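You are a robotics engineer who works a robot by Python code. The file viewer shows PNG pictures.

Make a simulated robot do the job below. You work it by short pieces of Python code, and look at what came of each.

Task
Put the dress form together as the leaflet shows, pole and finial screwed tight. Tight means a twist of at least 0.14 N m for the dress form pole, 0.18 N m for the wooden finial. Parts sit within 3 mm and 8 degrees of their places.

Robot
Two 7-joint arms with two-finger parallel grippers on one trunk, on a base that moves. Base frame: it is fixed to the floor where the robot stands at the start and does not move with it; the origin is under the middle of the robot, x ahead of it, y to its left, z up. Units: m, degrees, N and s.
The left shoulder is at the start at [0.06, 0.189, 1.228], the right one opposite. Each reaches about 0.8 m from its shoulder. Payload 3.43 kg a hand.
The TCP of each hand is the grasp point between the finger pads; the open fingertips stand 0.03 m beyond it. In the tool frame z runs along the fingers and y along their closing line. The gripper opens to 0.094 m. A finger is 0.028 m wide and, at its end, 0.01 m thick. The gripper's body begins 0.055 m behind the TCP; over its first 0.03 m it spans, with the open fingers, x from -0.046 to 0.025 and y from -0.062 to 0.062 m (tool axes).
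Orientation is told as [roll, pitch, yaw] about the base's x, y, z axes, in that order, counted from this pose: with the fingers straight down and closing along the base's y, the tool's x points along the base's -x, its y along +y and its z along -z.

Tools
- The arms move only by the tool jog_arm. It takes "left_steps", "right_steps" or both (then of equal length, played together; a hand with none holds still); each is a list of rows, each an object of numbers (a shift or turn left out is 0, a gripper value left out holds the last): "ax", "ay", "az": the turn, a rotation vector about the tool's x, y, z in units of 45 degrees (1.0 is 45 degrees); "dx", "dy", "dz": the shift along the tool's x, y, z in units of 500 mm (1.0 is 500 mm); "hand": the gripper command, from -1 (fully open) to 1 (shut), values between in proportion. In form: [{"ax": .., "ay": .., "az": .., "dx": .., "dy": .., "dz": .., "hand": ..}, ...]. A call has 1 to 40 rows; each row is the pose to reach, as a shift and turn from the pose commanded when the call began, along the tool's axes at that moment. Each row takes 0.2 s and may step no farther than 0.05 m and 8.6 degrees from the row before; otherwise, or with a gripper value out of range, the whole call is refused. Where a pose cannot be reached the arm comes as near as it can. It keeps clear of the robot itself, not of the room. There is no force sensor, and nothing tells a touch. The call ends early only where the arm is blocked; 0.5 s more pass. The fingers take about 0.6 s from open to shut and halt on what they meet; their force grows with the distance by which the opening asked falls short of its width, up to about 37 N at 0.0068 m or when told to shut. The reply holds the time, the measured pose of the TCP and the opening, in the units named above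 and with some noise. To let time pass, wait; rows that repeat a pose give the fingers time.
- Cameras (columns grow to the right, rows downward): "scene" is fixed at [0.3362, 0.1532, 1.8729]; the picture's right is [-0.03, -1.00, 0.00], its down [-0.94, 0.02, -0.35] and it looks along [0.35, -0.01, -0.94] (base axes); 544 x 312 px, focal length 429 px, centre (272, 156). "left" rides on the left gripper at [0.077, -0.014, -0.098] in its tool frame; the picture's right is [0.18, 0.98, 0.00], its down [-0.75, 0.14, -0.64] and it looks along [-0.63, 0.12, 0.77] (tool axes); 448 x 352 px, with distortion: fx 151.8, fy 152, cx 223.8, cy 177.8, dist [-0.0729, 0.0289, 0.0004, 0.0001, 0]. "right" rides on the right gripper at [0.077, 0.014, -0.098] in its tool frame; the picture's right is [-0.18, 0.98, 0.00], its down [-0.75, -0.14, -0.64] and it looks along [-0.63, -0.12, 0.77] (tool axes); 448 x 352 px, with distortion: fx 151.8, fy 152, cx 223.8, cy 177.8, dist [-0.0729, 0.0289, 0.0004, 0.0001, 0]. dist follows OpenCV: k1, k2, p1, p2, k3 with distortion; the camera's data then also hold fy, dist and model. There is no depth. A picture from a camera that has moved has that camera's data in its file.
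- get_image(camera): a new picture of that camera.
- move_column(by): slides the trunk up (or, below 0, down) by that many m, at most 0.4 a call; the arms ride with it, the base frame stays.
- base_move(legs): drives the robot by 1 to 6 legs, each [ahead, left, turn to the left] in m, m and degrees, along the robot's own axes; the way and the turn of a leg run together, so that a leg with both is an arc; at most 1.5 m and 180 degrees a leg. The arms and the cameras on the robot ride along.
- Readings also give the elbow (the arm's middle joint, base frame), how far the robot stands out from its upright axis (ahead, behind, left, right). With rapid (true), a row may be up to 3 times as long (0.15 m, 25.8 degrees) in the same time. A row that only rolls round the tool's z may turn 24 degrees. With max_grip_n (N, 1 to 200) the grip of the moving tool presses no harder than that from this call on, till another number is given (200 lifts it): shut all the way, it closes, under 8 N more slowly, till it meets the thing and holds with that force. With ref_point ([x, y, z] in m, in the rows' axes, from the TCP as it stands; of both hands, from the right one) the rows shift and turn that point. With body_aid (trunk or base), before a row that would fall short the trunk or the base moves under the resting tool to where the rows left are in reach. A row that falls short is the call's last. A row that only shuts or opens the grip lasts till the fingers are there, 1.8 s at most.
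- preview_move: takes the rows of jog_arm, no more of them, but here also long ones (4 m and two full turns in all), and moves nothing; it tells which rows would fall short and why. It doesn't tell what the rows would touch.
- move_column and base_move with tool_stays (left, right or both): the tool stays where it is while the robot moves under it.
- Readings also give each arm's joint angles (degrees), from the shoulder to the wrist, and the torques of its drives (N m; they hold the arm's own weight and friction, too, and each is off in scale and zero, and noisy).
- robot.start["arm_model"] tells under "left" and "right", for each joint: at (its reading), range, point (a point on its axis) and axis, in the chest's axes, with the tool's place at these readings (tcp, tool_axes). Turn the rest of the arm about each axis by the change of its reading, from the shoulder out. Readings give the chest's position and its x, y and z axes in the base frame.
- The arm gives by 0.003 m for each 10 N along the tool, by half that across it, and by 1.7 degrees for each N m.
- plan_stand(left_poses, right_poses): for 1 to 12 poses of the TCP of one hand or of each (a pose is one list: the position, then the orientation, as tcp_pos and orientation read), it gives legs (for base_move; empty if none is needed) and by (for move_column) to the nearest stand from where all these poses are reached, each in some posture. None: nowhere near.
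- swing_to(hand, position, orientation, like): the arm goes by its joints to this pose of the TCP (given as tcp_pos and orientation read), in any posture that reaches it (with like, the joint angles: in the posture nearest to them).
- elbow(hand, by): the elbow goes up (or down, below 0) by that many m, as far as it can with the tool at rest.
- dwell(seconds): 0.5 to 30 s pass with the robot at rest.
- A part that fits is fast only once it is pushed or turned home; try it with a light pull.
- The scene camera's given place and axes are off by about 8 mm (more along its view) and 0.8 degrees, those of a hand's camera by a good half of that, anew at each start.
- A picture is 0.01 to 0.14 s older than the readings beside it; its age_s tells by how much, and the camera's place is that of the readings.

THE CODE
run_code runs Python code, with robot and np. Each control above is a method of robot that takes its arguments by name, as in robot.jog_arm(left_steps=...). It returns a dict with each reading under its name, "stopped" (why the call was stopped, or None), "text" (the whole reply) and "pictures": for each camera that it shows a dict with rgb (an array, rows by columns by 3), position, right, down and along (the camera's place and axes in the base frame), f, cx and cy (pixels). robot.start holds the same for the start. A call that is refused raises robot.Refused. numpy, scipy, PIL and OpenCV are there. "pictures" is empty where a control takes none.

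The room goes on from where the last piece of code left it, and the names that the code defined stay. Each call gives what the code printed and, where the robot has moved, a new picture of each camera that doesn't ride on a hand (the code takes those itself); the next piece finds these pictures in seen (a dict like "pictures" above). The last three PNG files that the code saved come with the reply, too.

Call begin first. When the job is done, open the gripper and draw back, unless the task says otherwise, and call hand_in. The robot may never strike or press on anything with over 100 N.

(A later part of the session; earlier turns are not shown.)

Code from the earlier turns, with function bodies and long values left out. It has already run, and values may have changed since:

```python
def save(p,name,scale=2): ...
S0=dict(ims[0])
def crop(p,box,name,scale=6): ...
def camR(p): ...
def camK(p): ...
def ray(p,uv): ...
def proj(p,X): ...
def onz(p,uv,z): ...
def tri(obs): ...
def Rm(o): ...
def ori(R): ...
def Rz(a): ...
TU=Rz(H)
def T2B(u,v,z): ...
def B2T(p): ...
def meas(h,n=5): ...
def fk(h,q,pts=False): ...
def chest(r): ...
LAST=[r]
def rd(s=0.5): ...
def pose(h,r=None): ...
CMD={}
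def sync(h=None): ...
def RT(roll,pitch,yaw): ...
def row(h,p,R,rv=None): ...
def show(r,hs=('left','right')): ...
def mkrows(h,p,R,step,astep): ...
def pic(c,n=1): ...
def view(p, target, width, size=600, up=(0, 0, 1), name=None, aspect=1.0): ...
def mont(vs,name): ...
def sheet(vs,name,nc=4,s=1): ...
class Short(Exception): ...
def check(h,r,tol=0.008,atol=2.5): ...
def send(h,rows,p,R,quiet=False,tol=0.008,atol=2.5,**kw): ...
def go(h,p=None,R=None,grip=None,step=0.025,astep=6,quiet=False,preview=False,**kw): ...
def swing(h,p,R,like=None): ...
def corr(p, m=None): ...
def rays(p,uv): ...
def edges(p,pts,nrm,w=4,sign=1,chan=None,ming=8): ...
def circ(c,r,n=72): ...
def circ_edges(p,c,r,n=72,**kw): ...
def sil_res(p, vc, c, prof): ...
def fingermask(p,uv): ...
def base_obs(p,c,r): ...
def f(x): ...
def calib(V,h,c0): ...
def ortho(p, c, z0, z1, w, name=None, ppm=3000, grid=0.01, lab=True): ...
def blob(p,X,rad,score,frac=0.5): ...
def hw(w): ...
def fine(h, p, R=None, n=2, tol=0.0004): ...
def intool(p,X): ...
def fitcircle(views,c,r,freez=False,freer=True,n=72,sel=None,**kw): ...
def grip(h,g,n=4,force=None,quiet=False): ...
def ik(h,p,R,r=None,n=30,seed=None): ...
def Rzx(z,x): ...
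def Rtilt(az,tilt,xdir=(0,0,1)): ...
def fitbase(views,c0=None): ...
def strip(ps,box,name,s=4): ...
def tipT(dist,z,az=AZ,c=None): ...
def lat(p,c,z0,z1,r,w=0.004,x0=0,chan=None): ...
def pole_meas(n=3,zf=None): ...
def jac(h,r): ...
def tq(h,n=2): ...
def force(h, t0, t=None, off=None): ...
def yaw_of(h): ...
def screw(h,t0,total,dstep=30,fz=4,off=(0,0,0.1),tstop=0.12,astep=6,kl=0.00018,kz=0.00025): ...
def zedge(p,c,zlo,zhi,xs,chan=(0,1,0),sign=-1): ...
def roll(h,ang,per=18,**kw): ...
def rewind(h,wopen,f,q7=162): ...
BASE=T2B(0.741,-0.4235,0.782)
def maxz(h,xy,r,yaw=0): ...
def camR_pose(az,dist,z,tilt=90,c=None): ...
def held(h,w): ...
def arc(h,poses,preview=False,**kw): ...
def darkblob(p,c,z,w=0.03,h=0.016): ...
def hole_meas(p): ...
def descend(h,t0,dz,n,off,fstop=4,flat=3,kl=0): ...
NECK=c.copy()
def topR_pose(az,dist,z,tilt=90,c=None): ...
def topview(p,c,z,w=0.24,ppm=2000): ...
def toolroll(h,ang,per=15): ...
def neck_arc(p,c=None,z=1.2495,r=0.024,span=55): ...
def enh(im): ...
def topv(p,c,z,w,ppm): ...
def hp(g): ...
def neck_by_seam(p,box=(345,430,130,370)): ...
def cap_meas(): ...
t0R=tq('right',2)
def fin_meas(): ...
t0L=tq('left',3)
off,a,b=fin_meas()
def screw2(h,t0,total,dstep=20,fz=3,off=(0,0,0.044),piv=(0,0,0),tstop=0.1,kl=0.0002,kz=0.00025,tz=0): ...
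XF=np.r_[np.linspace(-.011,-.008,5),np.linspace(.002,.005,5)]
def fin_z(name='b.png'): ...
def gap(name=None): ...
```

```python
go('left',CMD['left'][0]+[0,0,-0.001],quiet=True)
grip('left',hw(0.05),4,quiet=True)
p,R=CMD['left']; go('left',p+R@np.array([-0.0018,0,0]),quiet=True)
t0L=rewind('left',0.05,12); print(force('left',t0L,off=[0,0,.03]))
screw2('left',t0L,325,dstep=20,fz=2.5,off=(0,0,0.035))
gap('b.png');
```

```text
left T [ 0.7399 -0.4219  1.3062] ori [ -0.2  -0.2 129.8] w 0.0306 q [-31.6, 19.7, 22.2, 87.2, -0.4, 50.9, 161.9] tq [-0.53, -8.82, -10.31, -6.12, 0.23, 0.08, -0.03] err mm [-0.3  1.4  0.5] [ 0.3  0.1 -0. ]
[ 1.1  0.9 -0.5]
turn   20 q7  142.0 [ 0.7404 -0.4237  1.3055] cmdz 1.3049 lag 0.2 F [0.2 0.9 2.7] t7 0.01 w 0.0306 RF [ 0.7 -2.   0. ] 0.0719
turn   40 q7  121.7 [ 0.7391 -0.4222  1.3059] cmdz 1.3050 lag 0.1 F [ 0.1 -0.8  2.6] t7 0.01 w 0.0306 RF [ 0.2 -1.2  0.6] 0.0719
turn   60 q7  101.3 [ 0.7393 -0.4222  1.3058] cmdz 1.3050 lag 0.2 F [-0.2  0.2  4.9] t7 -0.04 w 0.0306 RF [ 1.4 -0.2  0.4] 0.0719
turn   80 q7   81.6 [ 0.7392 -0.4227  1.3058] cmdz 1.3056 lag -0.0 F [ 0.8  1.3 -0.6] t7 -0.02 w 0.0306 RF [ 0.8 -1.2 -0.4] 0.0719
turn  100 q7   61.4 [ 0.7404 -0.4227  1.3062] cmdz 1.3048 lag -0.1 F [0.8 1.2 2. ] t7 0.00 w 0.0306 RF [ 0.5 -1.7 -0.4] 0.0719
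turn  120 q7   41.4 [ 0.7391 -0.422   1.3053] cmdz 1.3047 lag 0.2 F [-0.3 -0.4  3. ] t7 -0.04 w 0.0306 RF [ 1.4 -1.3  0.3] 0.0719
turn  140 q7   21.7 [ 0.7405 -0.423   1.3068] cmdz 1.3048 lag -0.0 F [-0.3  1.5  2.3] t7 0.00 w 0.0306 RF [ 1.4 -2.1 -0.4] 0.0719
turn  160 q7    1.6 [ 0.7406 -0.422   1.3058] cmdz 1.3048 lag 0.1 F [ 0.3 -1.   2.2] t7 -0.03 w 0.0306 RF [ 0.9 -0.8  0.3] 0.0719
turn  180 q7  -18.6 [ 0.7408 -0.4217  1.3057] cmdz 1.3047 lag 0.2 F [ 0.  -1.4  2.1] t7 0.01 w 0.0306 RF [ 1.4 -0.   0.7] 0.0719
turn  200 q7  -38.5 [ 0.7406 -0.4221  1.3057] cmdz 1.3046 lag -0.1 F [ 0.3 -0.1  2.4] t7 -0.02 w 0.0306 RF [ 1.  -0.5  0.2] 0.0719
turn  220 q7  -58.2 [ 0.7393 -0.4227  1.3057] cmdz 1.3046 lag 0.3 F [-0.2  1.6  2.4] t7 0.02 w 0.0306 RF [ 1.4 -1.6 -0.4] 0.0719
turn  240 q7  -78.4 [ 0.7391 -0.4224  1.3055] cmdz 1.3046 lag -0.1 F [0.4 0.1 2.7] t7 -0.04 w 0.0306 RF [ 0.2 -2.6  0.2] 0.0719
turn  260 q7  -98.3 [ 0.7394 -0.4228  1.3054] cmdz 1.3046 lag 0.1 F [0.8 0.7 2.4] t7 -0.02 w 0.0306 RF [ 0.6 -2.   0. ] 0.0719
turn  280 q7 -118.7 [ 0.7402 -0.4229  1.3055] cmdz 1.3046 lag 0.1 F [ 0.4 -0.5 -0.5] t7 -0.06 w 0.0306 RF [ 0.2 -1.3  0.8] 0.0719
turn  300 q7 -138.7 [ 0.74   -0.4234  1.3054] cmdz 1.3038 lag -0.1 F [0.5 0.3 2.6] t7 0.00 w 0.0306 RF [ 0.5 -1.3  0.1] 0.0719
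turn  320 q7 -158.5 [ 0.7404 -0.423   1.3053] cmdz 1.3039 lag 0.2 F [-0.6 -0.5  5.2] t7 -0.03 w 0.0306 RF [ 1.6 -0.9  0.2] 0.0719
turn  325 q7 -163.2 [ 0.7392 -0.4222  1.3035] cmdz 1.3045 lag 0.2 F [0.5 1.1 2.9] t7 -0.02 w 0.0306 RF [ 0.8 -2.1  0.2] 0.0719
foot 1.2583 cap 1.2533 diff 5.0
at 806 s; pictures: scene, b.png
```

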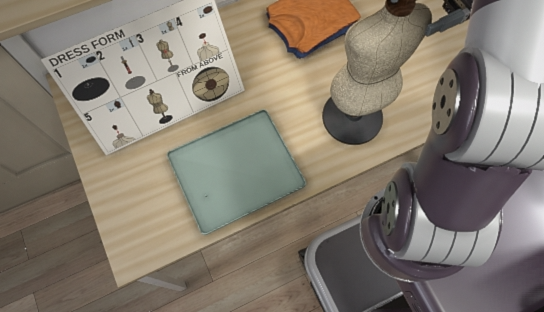

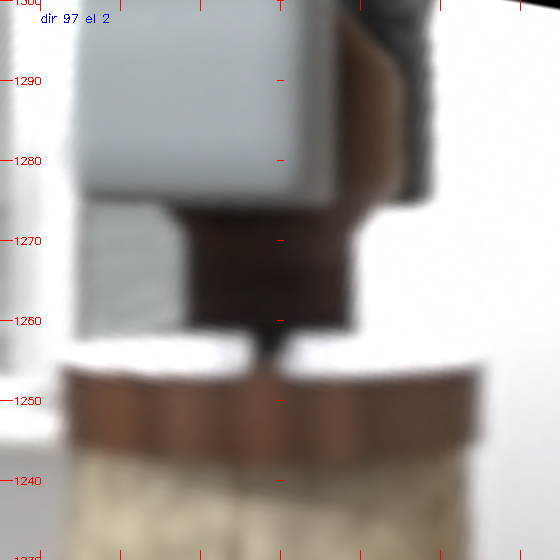

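```python
import io,contextlib
for k in range(3):
    go('left',CMD['left'][0]+[0,0,0.0005],quiet=True)
    t0L=rewind('left',0.05,12)
    buf=io.StringIO()
    with contextlib.redirect_stdout(buf): d=screw2('left',t0L,325,dstep=15,fz=2.5,off=(0,0,0.035),tstop=0.095)
    L=buf.getvalue().strip().split('\n'); print('t7:',' '.join(l.split('t7 ')[1].split()[0] for l in L if 't7' in l)); print('\n'.join(L[-3:]))
    gap('b.png')
    if d<325 or 'torque' in L[-1]: break
```

```text
left T [ 0.74   -0.4221  1.3062] ori [  0.   -0.2 129.9] w 0.0312 q [-31.5, 19.6, 22.9, 86.5, -0.1, 51.0, 161.6] tq [-0.51, -8.76, -10.51, -6.01, 0.16, 0.02, -0.01] err mm [-1.   0.5  1.2] [0.1 0.2 0. ]
t7: -0.02 -0.04 0.00 -0.04 0.00 -0.05 -0.04 -0.05 0.02 0.00 0.00 -0.04 0.02 -0.05 -0.05 0.04 -0.02 0.01 -0.06 -0.04 -0.05 -0.01
turn  300 q7 -138.6 [ 0.7401 -0.4217  1.3044] cmdz 1.3034 lag 0.2 F [ 0.6 -1.4  0.2] t7 -0.04 w 0.0312 RF [0.5 0.1 1.6] 0.0719
turn  315 q7 -154.0 [ 0.7402 -0.4216  1.3044] cmdz 1.3028 lag -0.1 F [-0.2 -1.6  3. ] t7 -0.05 w 0.0312 RF [1.2 0.3 1.5] 0.0719
turn  325 q7 -163.5 [ 0.7395 -0.4202  1.3041] cmdz 1.3029 lag 0.2 F [0.6 0.2 2.8] t7 -0.01 w 0.0312 RF [0.4 0.1 1. ] 0.0719
foot 1.2575 cap 1.2535 diff 4.0
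left T [ 0.741  -0.4226  1.3032] ori [  0.   -0.2 130.4] w 0.031 q [-31.3, 19.7, 23.3, 86.2, -0.1, 50.9, 162.0] tq [0.34, -8.99, -10.91, -6.62, -0.15, -0.31, 0.02] err mm [-0.5  0.1 -0.2] [0.1 0.2 0. ]
t7: 0.00 -0.03 -0.07 -0.04 0.06 0.01 -0.04 -0.02 -0.03 -0.05 -0.03 0.00 -0.03 -0.06 -0.03 -0.03 -0.05 -0.01 0.03 -0.02 0.02 -0.02
turn  300 q7 -138.5 [ 0.7403 -0.4217  1.3013] cmdz 1.3004 lag -0.2 F [-0.3 -0.6  2. ] t7 -0.02 w 0.031 RF [ 1.6 -0.8  0.9] 0.0718
turn  315 q7 -153.0 [ 0.7401 -0.4218  1.3012] cmdz 1.3003 lag 0.2 F [-0.4 -0.3  4.6] t7 0.02 w 0.031 RF [ 1.4 -1.2  0.9] 0.0718
turn  325 q7 -163.2 [ 0.7399 -0.4217  1.3012] cmdz 1.3008 lag -0.2 F [ 0.2 -0.2  2.9] t7 -0.02 w 0.031 RF [ 0.6 -2.   1. ] 0.0718
foot 1.2565 cap 1.2534 diff 3.1
left T [ 0.74   -0.422   1.3024] ori [  0.   -0.1 130.5] w 0.0311 q [-31.4, 19.5, 23.8, 86.2, 0.0, 50.5, 162.1] tq [-0.48, -9.07, -10.4, -6.31, 0.18, -0.05, -0.05] err mm [-1.2  0.4  1.1] [0.  0.1 0. ]
t7: -0.06 -0.04 0.00 0.03 -0.04 -0.01 -0.03 -0.05 -0.05 0.03 0.02 -0.02 -0.04 -0.03 -0.08 -0.14
turn  225 q7  -63.1 [ 0.741  -0.4218  1.3019] cmdz 1.3003 lag -0.1 F [-0.8 -0.6  0.1] t7 -0.08 w 0.0311 RF [ 1.4 -1.1  1.5] 0.0719
turn  240 q7  -77.4 [ 0.7406 -0.4219  1.3019] cmdz 1.2997 lag 0.4 F [ 0.3 -1.   2.4] t7 -0.14 w 0.0311 RF [ 0.5 -1.   1.1] 0.0719
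torque
foot 1.2561 cap 1.2538 diff 2.4
at 895 s; pictures: scene, b.png
```

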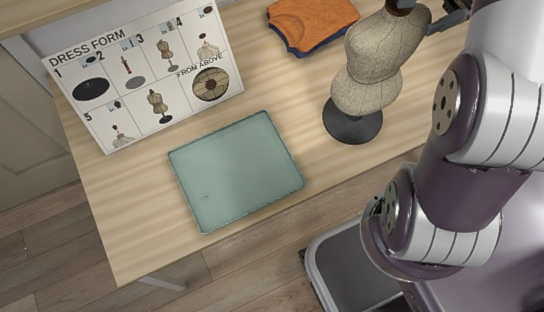

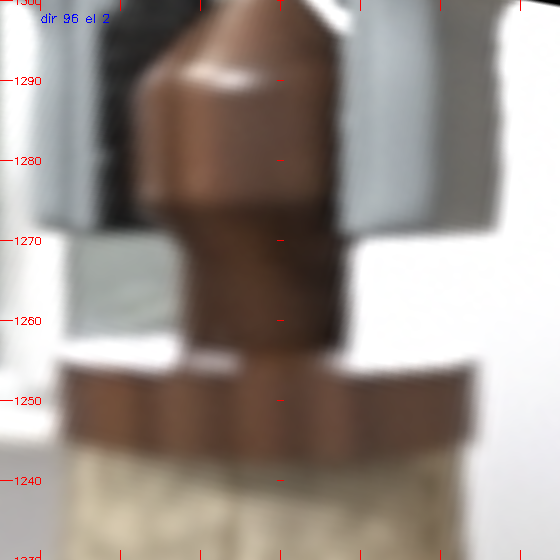

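```python
grip('right',hw(0.055),3,force=16,quiet=True)
grip('left',1,3,force=26,quiet=True); rd(); print(force('left',t0L,off=[0,0,.035]),force('right',t0R,off=[0,0,.025]))
pa=pic('right',4); la=pic('left',3)
screw2('left',t0L,36,dstep=3,fz=2.5,off=(0,0,0.035),tstop=0.30,kl=0)
print(tq('left',3))
pb=pic('right',4)
mont([ortho(v,NECK,1.20,1.30,0.09,ppm=6000) for v in (pa,pb)],'b.png')
```

```text
[1.1 0.9 2.4] [-0.4 -2.1 -0.5]
turn    3 q7  -80.7 [ 0.7402 -0.4221  1.3003] cmdz 1.2996 lag 0.1 F [1.  0.  2.4] t7 -0.10 w 0.0307 RF [-0.6 -1.4 -0.6] 0.0717
turn    6 q7  -83.5 [ 0.7403 -0.4219  1.3003] cmdz 1.2996 lag 0.5 F [ 0.7 -0.8  2.7] t7 -0.13 w 0.0307 RF [-0.7 -1.4 -0.3] 0.0717
turn    9 q7  -86.4 [ 0.7401 -0.4222  1.3003] cmdz 1.2997 lag 0.4 F [1.4 0.5 2.6] t7 -0.13 w 0.0307 RF [-0.8 -2.1 -0.5] 0.0717
turn   12 q7  -89.0 [ 0.7399 -0.4226  1.3003] cmdz 1.2997 lag 0.6 F [1.5 1.  2.8] t7 -0.16 w 0.0307 RF [-1.3 -2.8 -0.6] 0.0717
turn   15 q7  -92.0 [ 0.7398 -0.4227  1.3003] cmdz 1.2998 lag 0.6 F [1.7 1.1 2.9] t7 -0.12 w 0.0307 RF [-1.7 -2.9 -0.6] 0.0717
turn   18 q7  -95.4 [ 0.7398 -0.4227  1.3002] cmdz 1.2999 lag 0.3 F [2.1 0.8 2.2] t7 -0.14 w 0.0307 RF [-1.9 -3.8 -0.6] 0.0717
turn   21 q7  -98.6 [ 0.7403 -0.4227  1.3002] cmdz 1.2998 lag 0.3 F [0.8 0.  2.7] t7 -0.14 w 0.0307 RF [ 0.3 -2.3 -1. ] 0.0717
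turn   24 q7 -101.3 [ 0.7403 -0.4224  1.3002] cmdz 1.2998 lag 0.6 F [ 0.3 -0.6  3.2] t7 -0.15 w 0.0307 RF [ 0.5 -1.4 -0.5] 0.0717
turn   27 q7 -104.4 [ 0.7401 -0.4223  1.3002] cmdz 1.3000 lag 0.4 F [ 0.5 -0.2  3.2] t7 -0.19 w 0.0307 RF [ 0.4 -0.9 -0.3] 0.0717
turn   30 q7 -107.1 [ 0.7399 -0.4227  1.3002] cmdz 1.3002 lag 0.6 F [1.8 0.4 0.1] t7 -0.21 w 0.0307 RF [-0.4 -1.7 -0.3] 0.0717
turn   33 q7 -110.1 [ 0.7401 -0.4224  1.3002] cmdz 1.2996 lag 0.7 F [ 0.7 -0.9  2.2] t7 -0.19 w 0.0307 RF [-0.3 -2.  -0.4] 0.0717
turn   36 q7 -113.5 [ 0.7401 -0.4223  1.3002] cmdz 1.2995 lag 0.5 F [ 0.7 -0.6  2.9] t7 -0.21 w 0.0307 RF [-0.2 -1.9  0.2] 0.0717
[-0.22   -8.01   -9.0367 -4.7567 -0.1367  0.15   -0.1167]
at 904 s; pictures: scene, b.png
```

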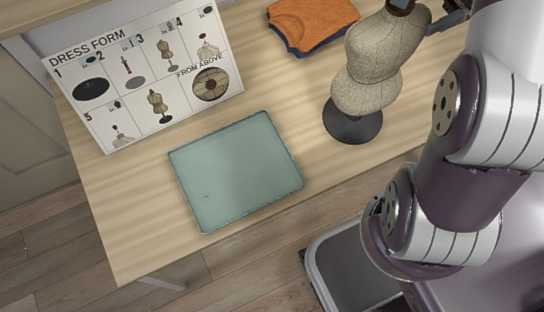

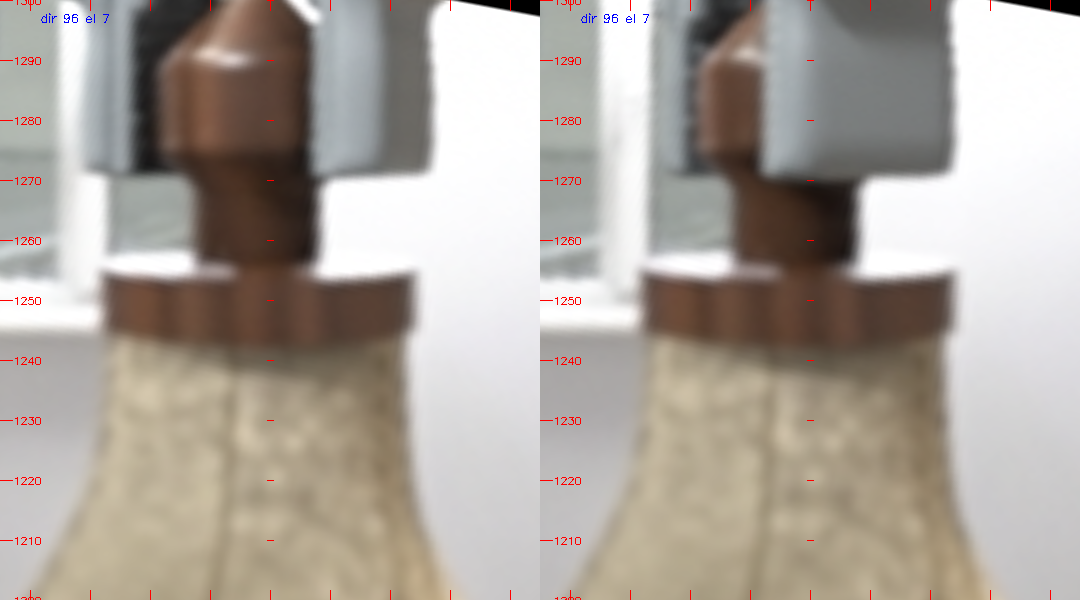

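```python
grip('left',1,3,force=32,quiet=True)
screw2('left',t0L,48,dstep=3,fz=2.5,off=(0,0,0.035),tstop=0.305,kl=0)
print([rd()['left_joint torques'][6] for i in range(4)])
pc=pic('right',4)
mont([ortho(v,NECK,1.20,1.30,0.09,ppm=6000) for v in (pb,pc)],'b.png')
```

```text
turn    3 q7 -116.1 [ 0.7399 -0.4223  1.3002] cmdz 1.2996 lag 0.7 F [ 0.7 -1.   2.9] t7 -0.23 w 0.0307 RF [-0.3 -1.2  0.1] 0.0717
turn    6 q7 -119.1 [ 0.7399 -0.4226  1.3002] cmdz 1.2997 lag 0.6 F [1.2 0.  2.9] t7 -0.22 w 0.0307 RF [-0.6 -1.6  0.1] 0.0716
turn    9 q7 -122.4 [ 0.7399 -0.4223  1.3002] cmdz 1.2998 lag 0.4 F [ 1.2 -0.9  2.5] t7 -0.24 w 0.0307 RF [-0.6 -1.  -0. ] 0.0716
turn   12 q7 -125.1 [ 0.74   -0.4223  1.3002] cmdz 1.2998 lag 0.7 F [ 1.1 -0.6  2.7] t7 -0.23 w 0.0307 RF [-0.4 -1.8  0.2] 0.0716
turn   15 q7 -128.3 [ 0.7401 -0.422   1.3002] cmdz 1.2998 lag 0.6 F [ 0.9 -1.3  2.5] t7 -0.24 w 0.0307 RF [-0.5 -0.9  0.3] 0.0716
turn   18 q7 -131.2 [ 0.7398 -0.4224  1.3002] cmdz 1.2998 lag 0.4 F [ 1.5 -0.   2.6] t7 -0.27 w 0.0307 RF [-0.7 -1.3  0.1] 0.0716
turn   21 q7 -133.9 [ 0.7403 -0.4229  1.301 ] cmdz 1.2999 lag 0.8 F [1.6 0.1 3.1] t7 -0.26 w 0.0307 RF [-1.1 -2.4 -0. ] 0.0716
turn   24 q7 -136.9 [ 0.7402 -0.4231  1.301 ] cmdz 1.3000 lag 0.7 F [2.  0.7 0.5] t7 -0.23 w 0.0307 RF [-1.5 -2.3  0.2] 0.0716
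turn   27 q7 -140.3 [ 0.7405 -0.4224  1.301 ] cmdz 1.2995 lag 0.6 F [ 1.5 -0.4  2.6] t7 -0.28 w 0.0307 RF [-0.8 -1.8  0. ] 0.0716
turn   30 q7 -143.2 [ 0.7404 -0.4228  1.301 ] cmdz 1.2995 lag 0.5 F [1.6 0.3 2.8] t7 -0.32 w 0.0307 RF [-0.8 -1.8  0. ] 0.0716
torque
[-0.22, -0.19, -0.16, -0.13]
at 912 s; pictures: scene, b.png
```

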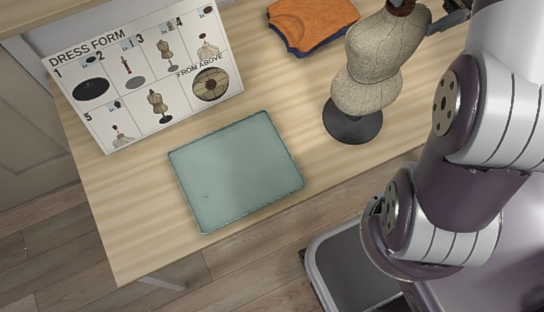

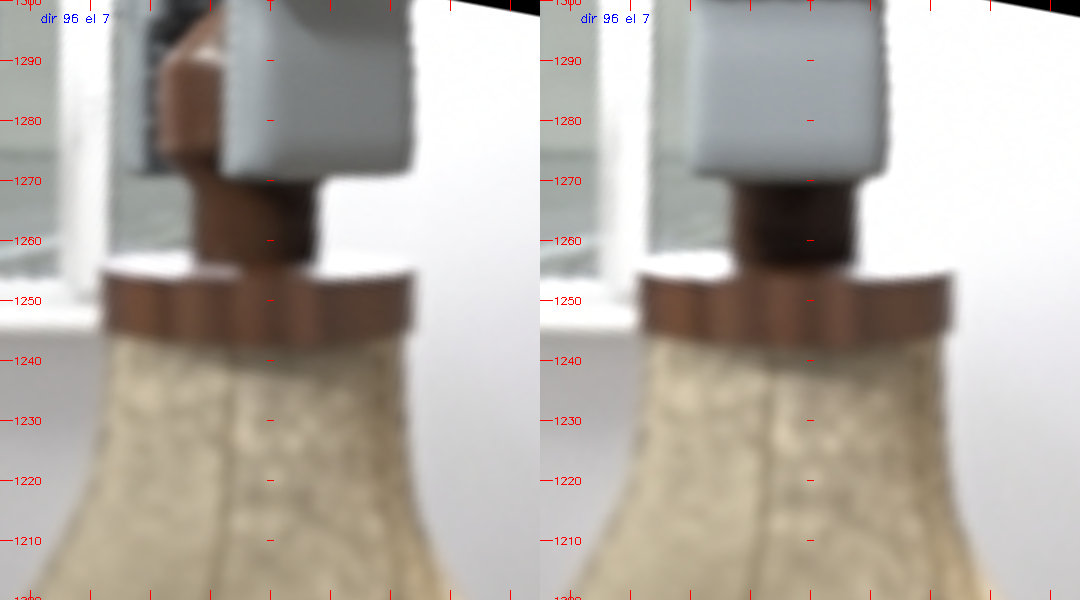

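```python
grip('left',hw(0.06),5)
go('left',CMD['left'][0]+[0,0,0.038],step=0.008)
print(force('right',t0R,off=[0,0,.025]))
grip('right',hw(0.076),5,force=8,quiet=True); grip('right',-1,5,force=200)
rd(2); a=pic('right',4)
go('right',*topR_pose(92,0.16,1.20,88,NECK),step=0.012); rd(); a2=pic('right',4)
roll('left',-yaw_of('left')-360 if yaw_of('left')>135 else -yaw_of('left'),) if False else None
print(yaw_of('left'),LAST[0]['left_joint angles'])
b=pic('left',3)
mont([ortho(v,NECK,1.20,1.32,0.09,ppm=6000) for v in (a,a2)],'b.png'); sheet([a2,b],'a.png',2,1.8)
```

```text
left T [ 0.7411 -0.4227  1.2991] ori [  -0.1    0.2 -175.4] w 0.0595 q [-31.5, 19.2, 24.1, 86.5, -0.2, 49.9, -143.5] tq [0.02, -8.76, -10.37, -6.05, -0.01, -0.04, -0.01] err mm [ 0.4 -0.1 -0.4] [ 0.2 -0.1  0.1]
left T [ 0.7393 -0.4227  1.3377] ori [  -0.1    0.2 -175.4] w 0.0595 q [-31.6, 17.5, 21.4, 85.7, -0.2, 55.1, -143.4] tq [0.32, -8.9, -10.51, -6.42, -0.04, 0.0, -0.01] err mm [-1.4 -0.1  0.2] [ 0.2 -0.1  0.1]
[ 0.4 -1.5  1.3]
right T [ 0.7422 -0.5055  1.1918] ori [  2.9  88.3 -84.9] w 0.0933 q [19.2, 52.0, 50.4, 59.6, -111.4, -94.8, -163.4] tq [0.01, -12.79, -6.41, -2.42, 0.31, -1.33, -0.05] err mm [-1.7  0.5 -0.2] [0.3 0.1 0.2]
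right T [ 0.7464 -0.6145  1.2013] ori [  2.8  88.1 -84.7] w 0.0933 q [32.3, 59.0, 42.5, 50.7, -122.4, -103.7, -156.9] tq [-0.28, -14.22, -6.72, -2.65, 0.51, -1.25, -0.06] err mm [-1.2 -0.6  0.3] [ 0.1 -0.   0.5]
-175.50000000000136 [-31.5, 17.5, 21.4, 85.7, -0.2, 55.1, -143.5]
at 923 s; pictures: scene, b.png, a.png
```

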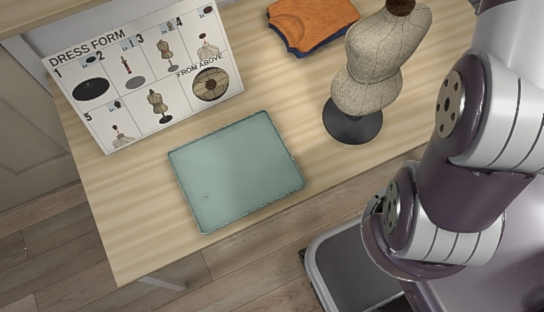

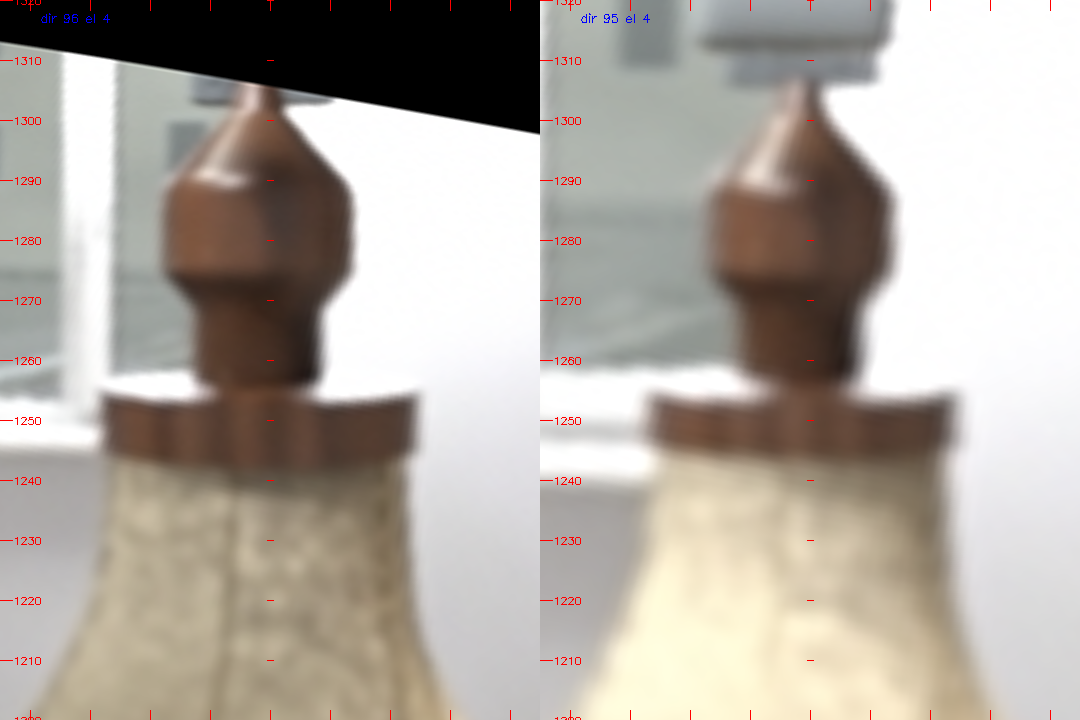

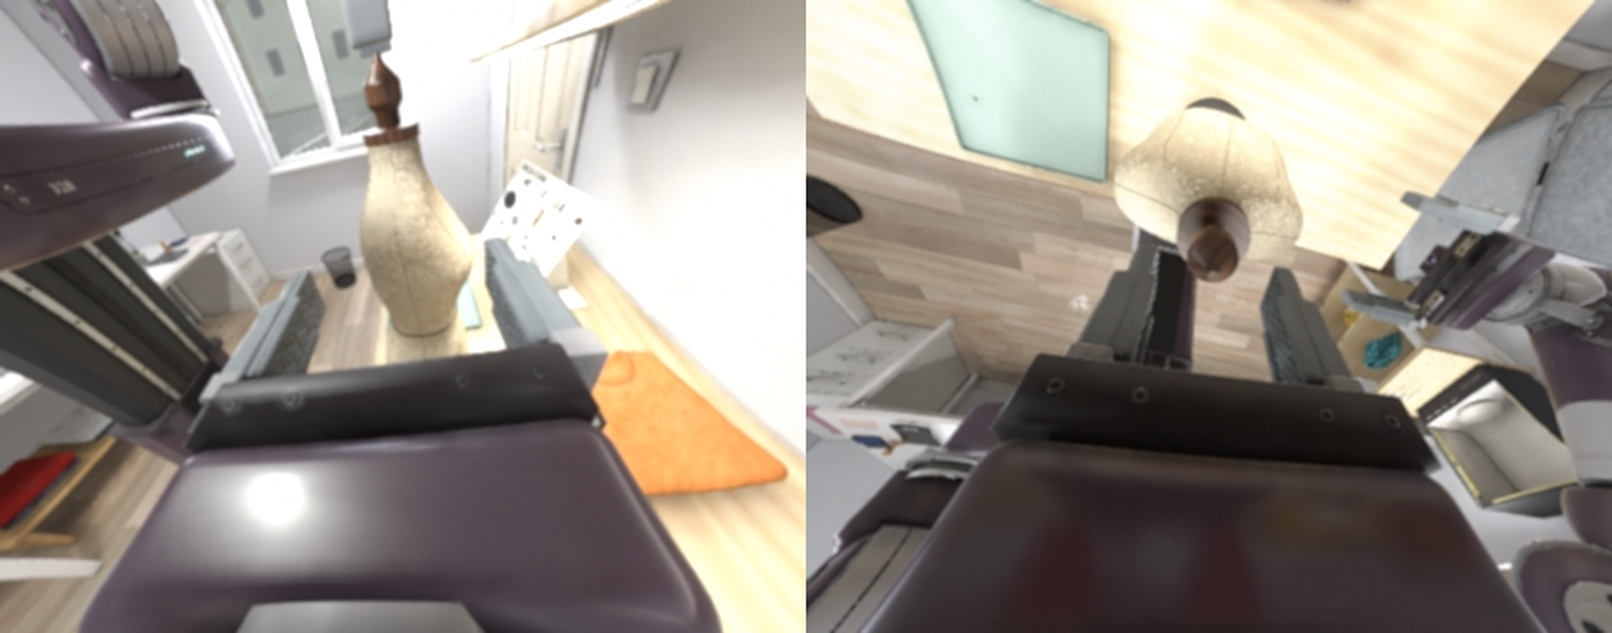

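```python
grip('left',-1,4,force=200,quiet=True)
p,R=CMD['left']; go('left',p-0.085*R[:,0]+[0,0,0.002],step=0.01)
go('left',T2B(0.64,-0.20,1.335),step=0.02)
roll('left',175.5)
go('left',T2B(0.62,-0.08,1.28))
go('right',*topR_pose(88,0.17,1.10,88,NECK),step=0.02); rd(); i1=pic('right',4)
toolroll('right',175)
go('right',*camR_pose(80,0.16,1.0,88),step=0.02); rd(); i2=pic('right',4)
go('right',*camR_pose(80,0.16,0.93,62),step=0.015,preview=True)
mont([ortho(i2,BASE,0.86,1.0,0.10,ppm=5000)],'b.png'); sheet([i1,i2],'a.png',2,1.8)
```

```text
left T [ 0.6551 -0.4288  1.3407] ori [  -0.1    0.2 -175.4] w 0.0939 q [-39.6, 4.8, 25.4, 99.8, -0.3, 49.7, -135.3] tq [-0.57, -6.78, -8.78, -5.54, 0.06, -0.11, 0.03] err mm [-0.8  0.4  1.2] [ 0.2 -0.1  0.1]
t: 929.4
left_tcp_pos: [0.6691, 0.0677, 1.3348]
left_orientation: [-0.4, -0.1, -151.4]
left_grip_width: 0.0939
left_joint angles: [-1.6, 0.1, 8.8, 132.2, -0.6, 39.0, -173.1]
left_joint torques: [-0.06, -4.2, -6.87, -5.63, -0.11, -0.01, 0.05]
left_elbow: [0.4853, -0.0059, 1.731]
left hand out of reach, approached as far as the arm can: row 12 (row 12: joint 7 at its end (1 is at the shoulder); short by 0.011 m and 1.0 degrees)
right_tcp_pos: [0.9323, -0.2571, 1.2028]
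right_orientation: [3.4, 88.0, -60.4]
right_grip_width: 0.0933
right_joint angles: [32.3, 59.9, 42.2, 50.1, -122.4, -103.7, -156.9]
right_joint torques: [-0.33, -13.54, -7.19, -3.19, 0.53, -1.33, -0.03]
right_elbow: [0.8666, -0.4182, 1.4341]
left joints allow a turn about the tool's z of: [0.0, -340.0]
trunk travel left (down, up): [-0.989, 0.001]
robot x, y, heading: [0.4576, -0.2296, 23.8]
stands out: [0.491, 0.242, 0.255, 0.467]
chest position: [0.455, -0.2268, 1.4215]
chest axes: [[0.9152, 0.4031, -0.001], [-0.4031, 0.9152, 0.0007], [0.0012, -0.0002, 1.0]]
left T [ 0.6388 -0.2103  1.3348] ori [  -0.4   -0.1 -175.4] w 0.0939 q [-1.6, 0.1, 8.8, 132.2, -0.6, 39.0, -173.1] tq [-0.06, -4.2, -6.87, -5.63, -0.11, -0.01, 0.05] err mm [ -1.2 -10.3  -0.2] [0.3 0.3 0.1]
Traceback (most recent call last):
  File "code88", line 4, in <module>
    go('left',T2B(0.64,-0.20,1.335),step=0.02)
    ~~^^^^^^^^^^^^^^^^^^^^^^^^^^^^^^^^^^^^^^^^
  File "code13", line 27, in go
    return send(h,rows,p,R,quiet,**kw)
  File "code13", line 13, in send
    check(h,r,tol,atol)
    ~~~~~^^^^^^^^^^^^^^
  File "code13", line 10, in check
    print(r['text']); show(r,[h]); sync(h); raise Short(f'{h} e={e:.4f} a={a:.1f} {r["stopped"]}')
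                                            ^^^^^^^^^^^^^^^^^^^^^^^^^^^^^^^^^^^^^^^^^^^^^^^^^^^^^^
Short: left e=0.0104 a=0.4 None
at 930 s; pictures: scene
```

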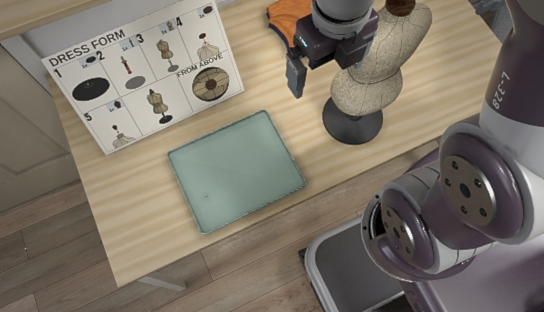

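```python
roll('left',175.5)
go('left',T2B(0.62,-0.08,1.28),RT(0,0,0))
go('right',*camR_pose(92,0.18,1.20,88,NECK),preview=True) if False else None
toolroll('right',175)
go('right',*camR_pose(80,0.16,1.0,88),step=0.02); rd(); i2=pic('right',4)
go('right',*camR_pose(80,0.15,0.90,62),step=0.015,preview=True)
mont([ortho(i2,BASE,0.86,1.0,0.10,ppm=5000)],'b.png'); save(i2,'a.png')
```

```text
left T [ 0.6175 -0.0808  1.2756] ori [0.3 0.2 0.2] w 0.0939 q [27.3, 6.0, 18.1, 129.7, -0.6, 26.1, -26.2] tq [-0.36, -5.38, -7.35, -4.09, -0.09, -0.06, 0.02] err mm [-2.5 -0.8 -4.4] [0.2 0.3 0.2]
right T [ 0.7475 -0.6134  1.2051] ori [-68.9 -84.7 161.2] w 0.0933 q [32.3, 66.8, 23.4, 66.7, -123.2, -101.1, 14.2] tq [-0.1, -14.35, -6.83, -2.72, 0.35, -1.36, -0.06] err mm [-0.1  0.6  4.1] [0.1 0.1 0.2]
right T [ 0.7082 -0.6102  1.0015] ori [  6.9 -87.9  73.7] w 0.0933 q [38.2, 105.8, 17.4, 40.9, -118.5, -95.6, 14.0] tq [-0.01, -12.66, -5.08, -2.18, 0.24, -1.4, -0.01] err mm [0.2 0.4 0.5] [-0.1  0.2  0.6]
every row is in reach
at 942 s; pictures: scene, b.png, a.png
```

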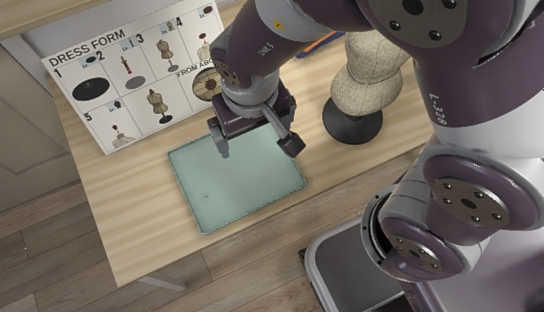

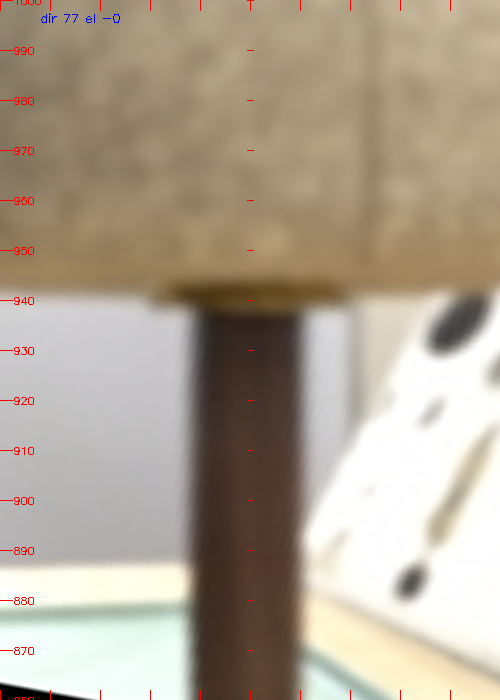

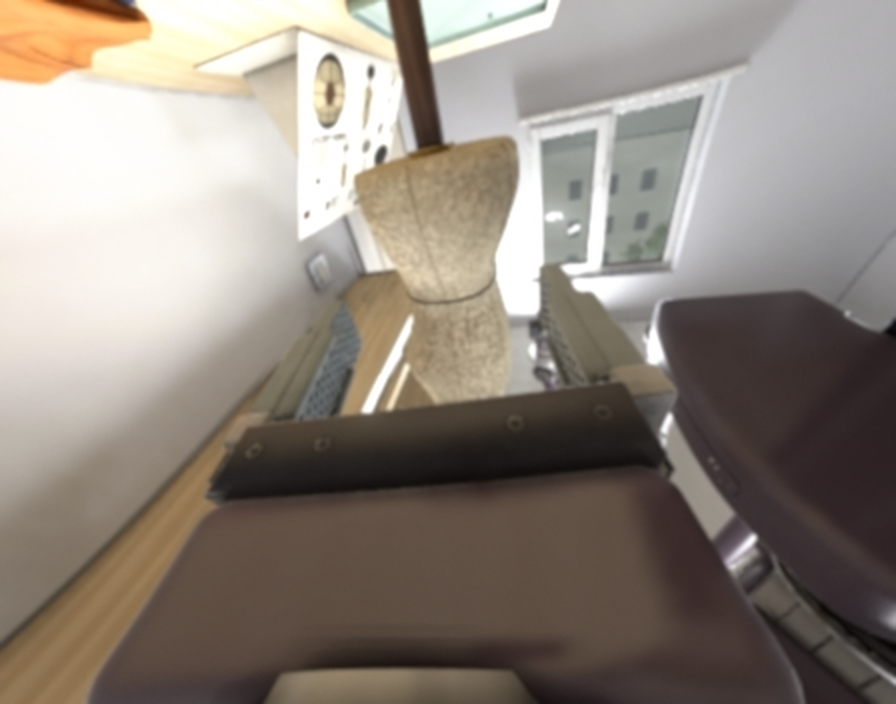

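```python
go('right',*camR_pose(80,0.15,0.90,62),step=0.015); rd(); i3=pic('right',4)
go('right',*camR_pose(80,0.18,1.02,80),step=0.02)
go('right',*camR_pose(75,0.25,1.15,85),step=0.02)
go('left',T2B(0.56,0.10,1.22),RT(0,0,-30)); rd(3); show(LAST[0])
s2=pic('scene',4); l2=pic('left',3); r2_=pic('right',3)
ortho(i3,BASE,0.775,0.87,0.12,'b.png',ppm=5000)
sheet([S0,s2],'a.png',2,1.6)
mont([view(corr(l2),BASE+[0,0,.27],0.7,600),view(corr(r2_),BASE+[0,0,.37],0.5,600)],'c.png')
```

```text
right T [ 0.7092 -0.598   0.9148] ori [  0.8 -61.9  79.9] w 0.0933 q [33.1, 102.0, 22.4, 43.5, -119.2, -67.4, 12.3] tq [-0.28, -13.0, -4.67, -1.6, 0.24, -1.14, -0.04] err mm [-1.2 -0.7  0.7] [-0.2  0.3  0.6]
right T [ 0.7048 -0.6306  1.0265] ori [  1.6 -80.   78.9] w 0.0933 q [40.4, 90.9, 24.0, 52.3, -122.3, -86.6, 11.2] tq [-0.24, -13.0, -5.46, -1.86, 0.12, -1.36, 0.01] err mm [ 0.1 -0.7  1.3] [-0.1  0.3  0.5]
right T [ 0.6675 -0.6932  1.1531] ori [  0.7 -85.   74.6] w 0.0933 q [52.9, 67.0, 29.6, 71.5, -128.6, -92.3, 9.3] tq [0.06, -12.85, -6.18, -1.75, 0.07, -1.42, 0.01] err mm [-1.   0.6  0.5] [-0.   0.1  0.3]
left T [0.5589 0.098  1.218 ] ori [ -0.    0.2 -29.6] w 0.0939 q [59.8, 24.9, 19.1, 110.9, -0.3, 25.1, -88.9] tq [-0.25, -8.45, -8.32, -3.76, -0.05, -0.05, 0.01] err mm [-1.1 -2.  -2. ] [0.  0.2 0.4]
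left T [0.5589 0.0978 1.218 ] ori [ -0.    0.2 -29.6] w 0.0939 q [59.8, 24.9, 19.1, 110.8, -0.3, 25.1, -88.9] tq [0.06, -8.2, -8.44, -3.93, -0.01, -0.02, 0.01] err mm [-1.1 -2.2 -2. ] [0.  0.2 0.4]
right T [ 0.6671 -0.6944  1.1527] ori [  0.6 -84.9  74.7] w 0.0933 q [52.8, 67.2, 29.5, 71.3, -128.7, -92.4, 9.3] tq [0.07, -13.28, -5.86, -1.48, 0.15, -1.37, -0.05] err mm [-1.4 -0.5  0.1] [-0.1  0.   0.3]
at 953 s; pictures: scene, b.png, a.png, c.png
```

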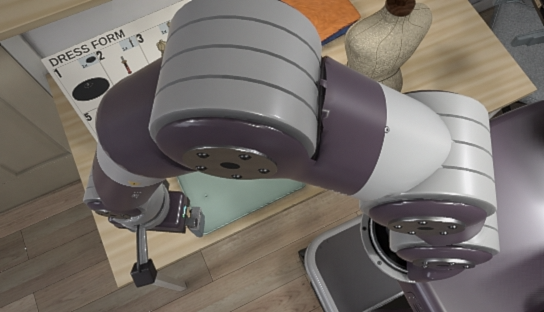

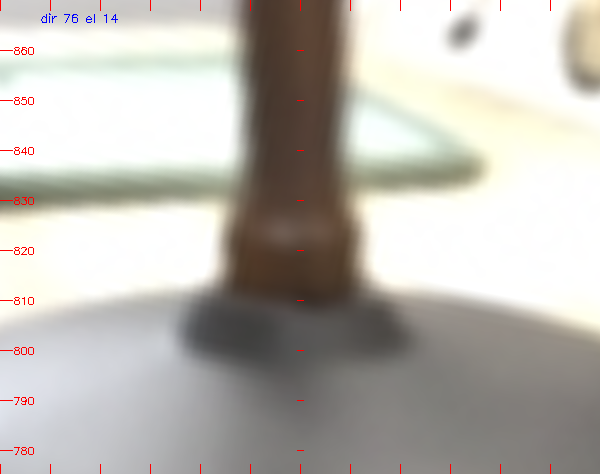

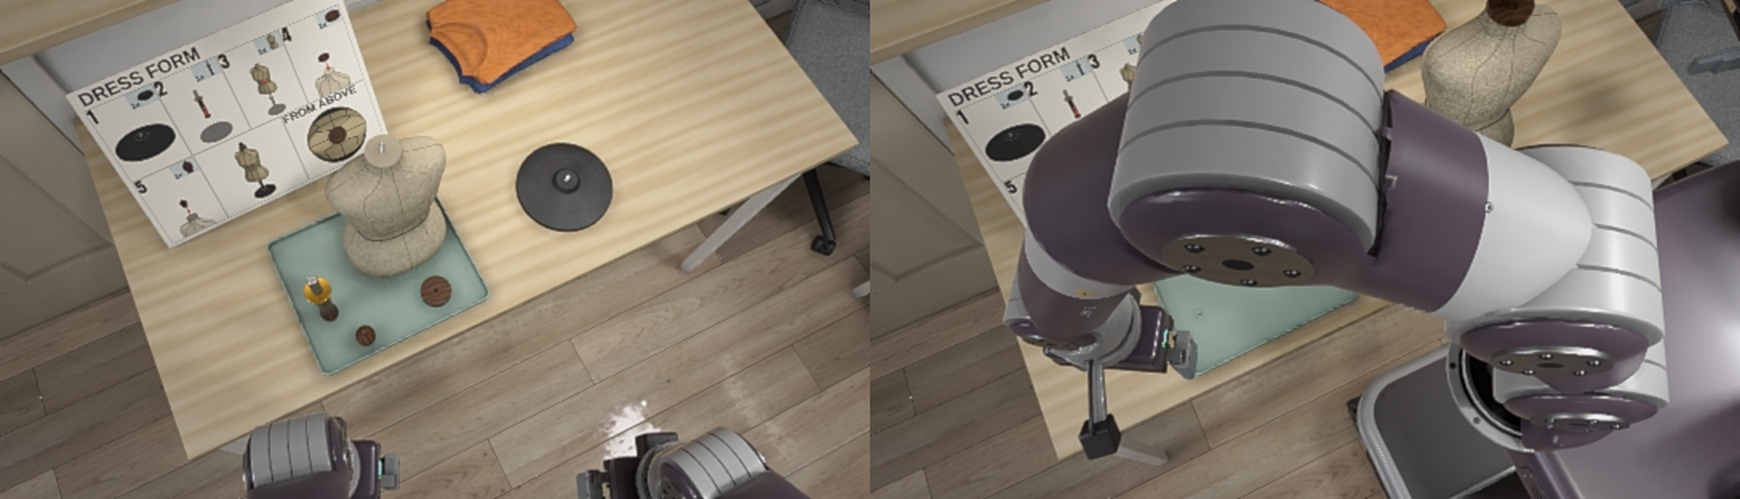

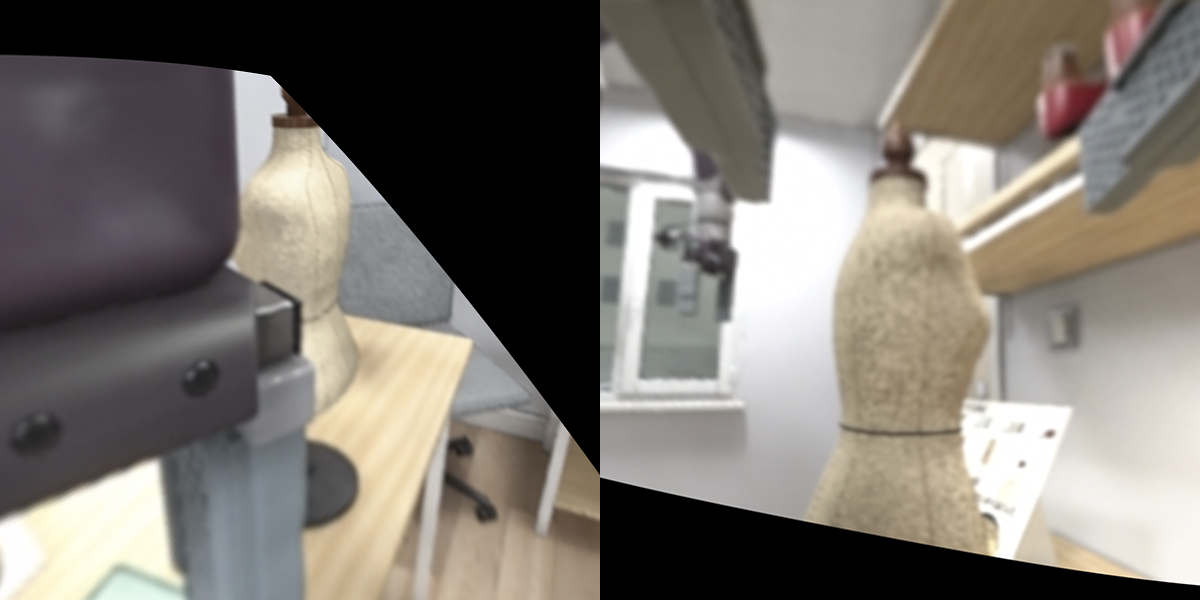

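Request:
hand_in()

```text
Handed in.
```

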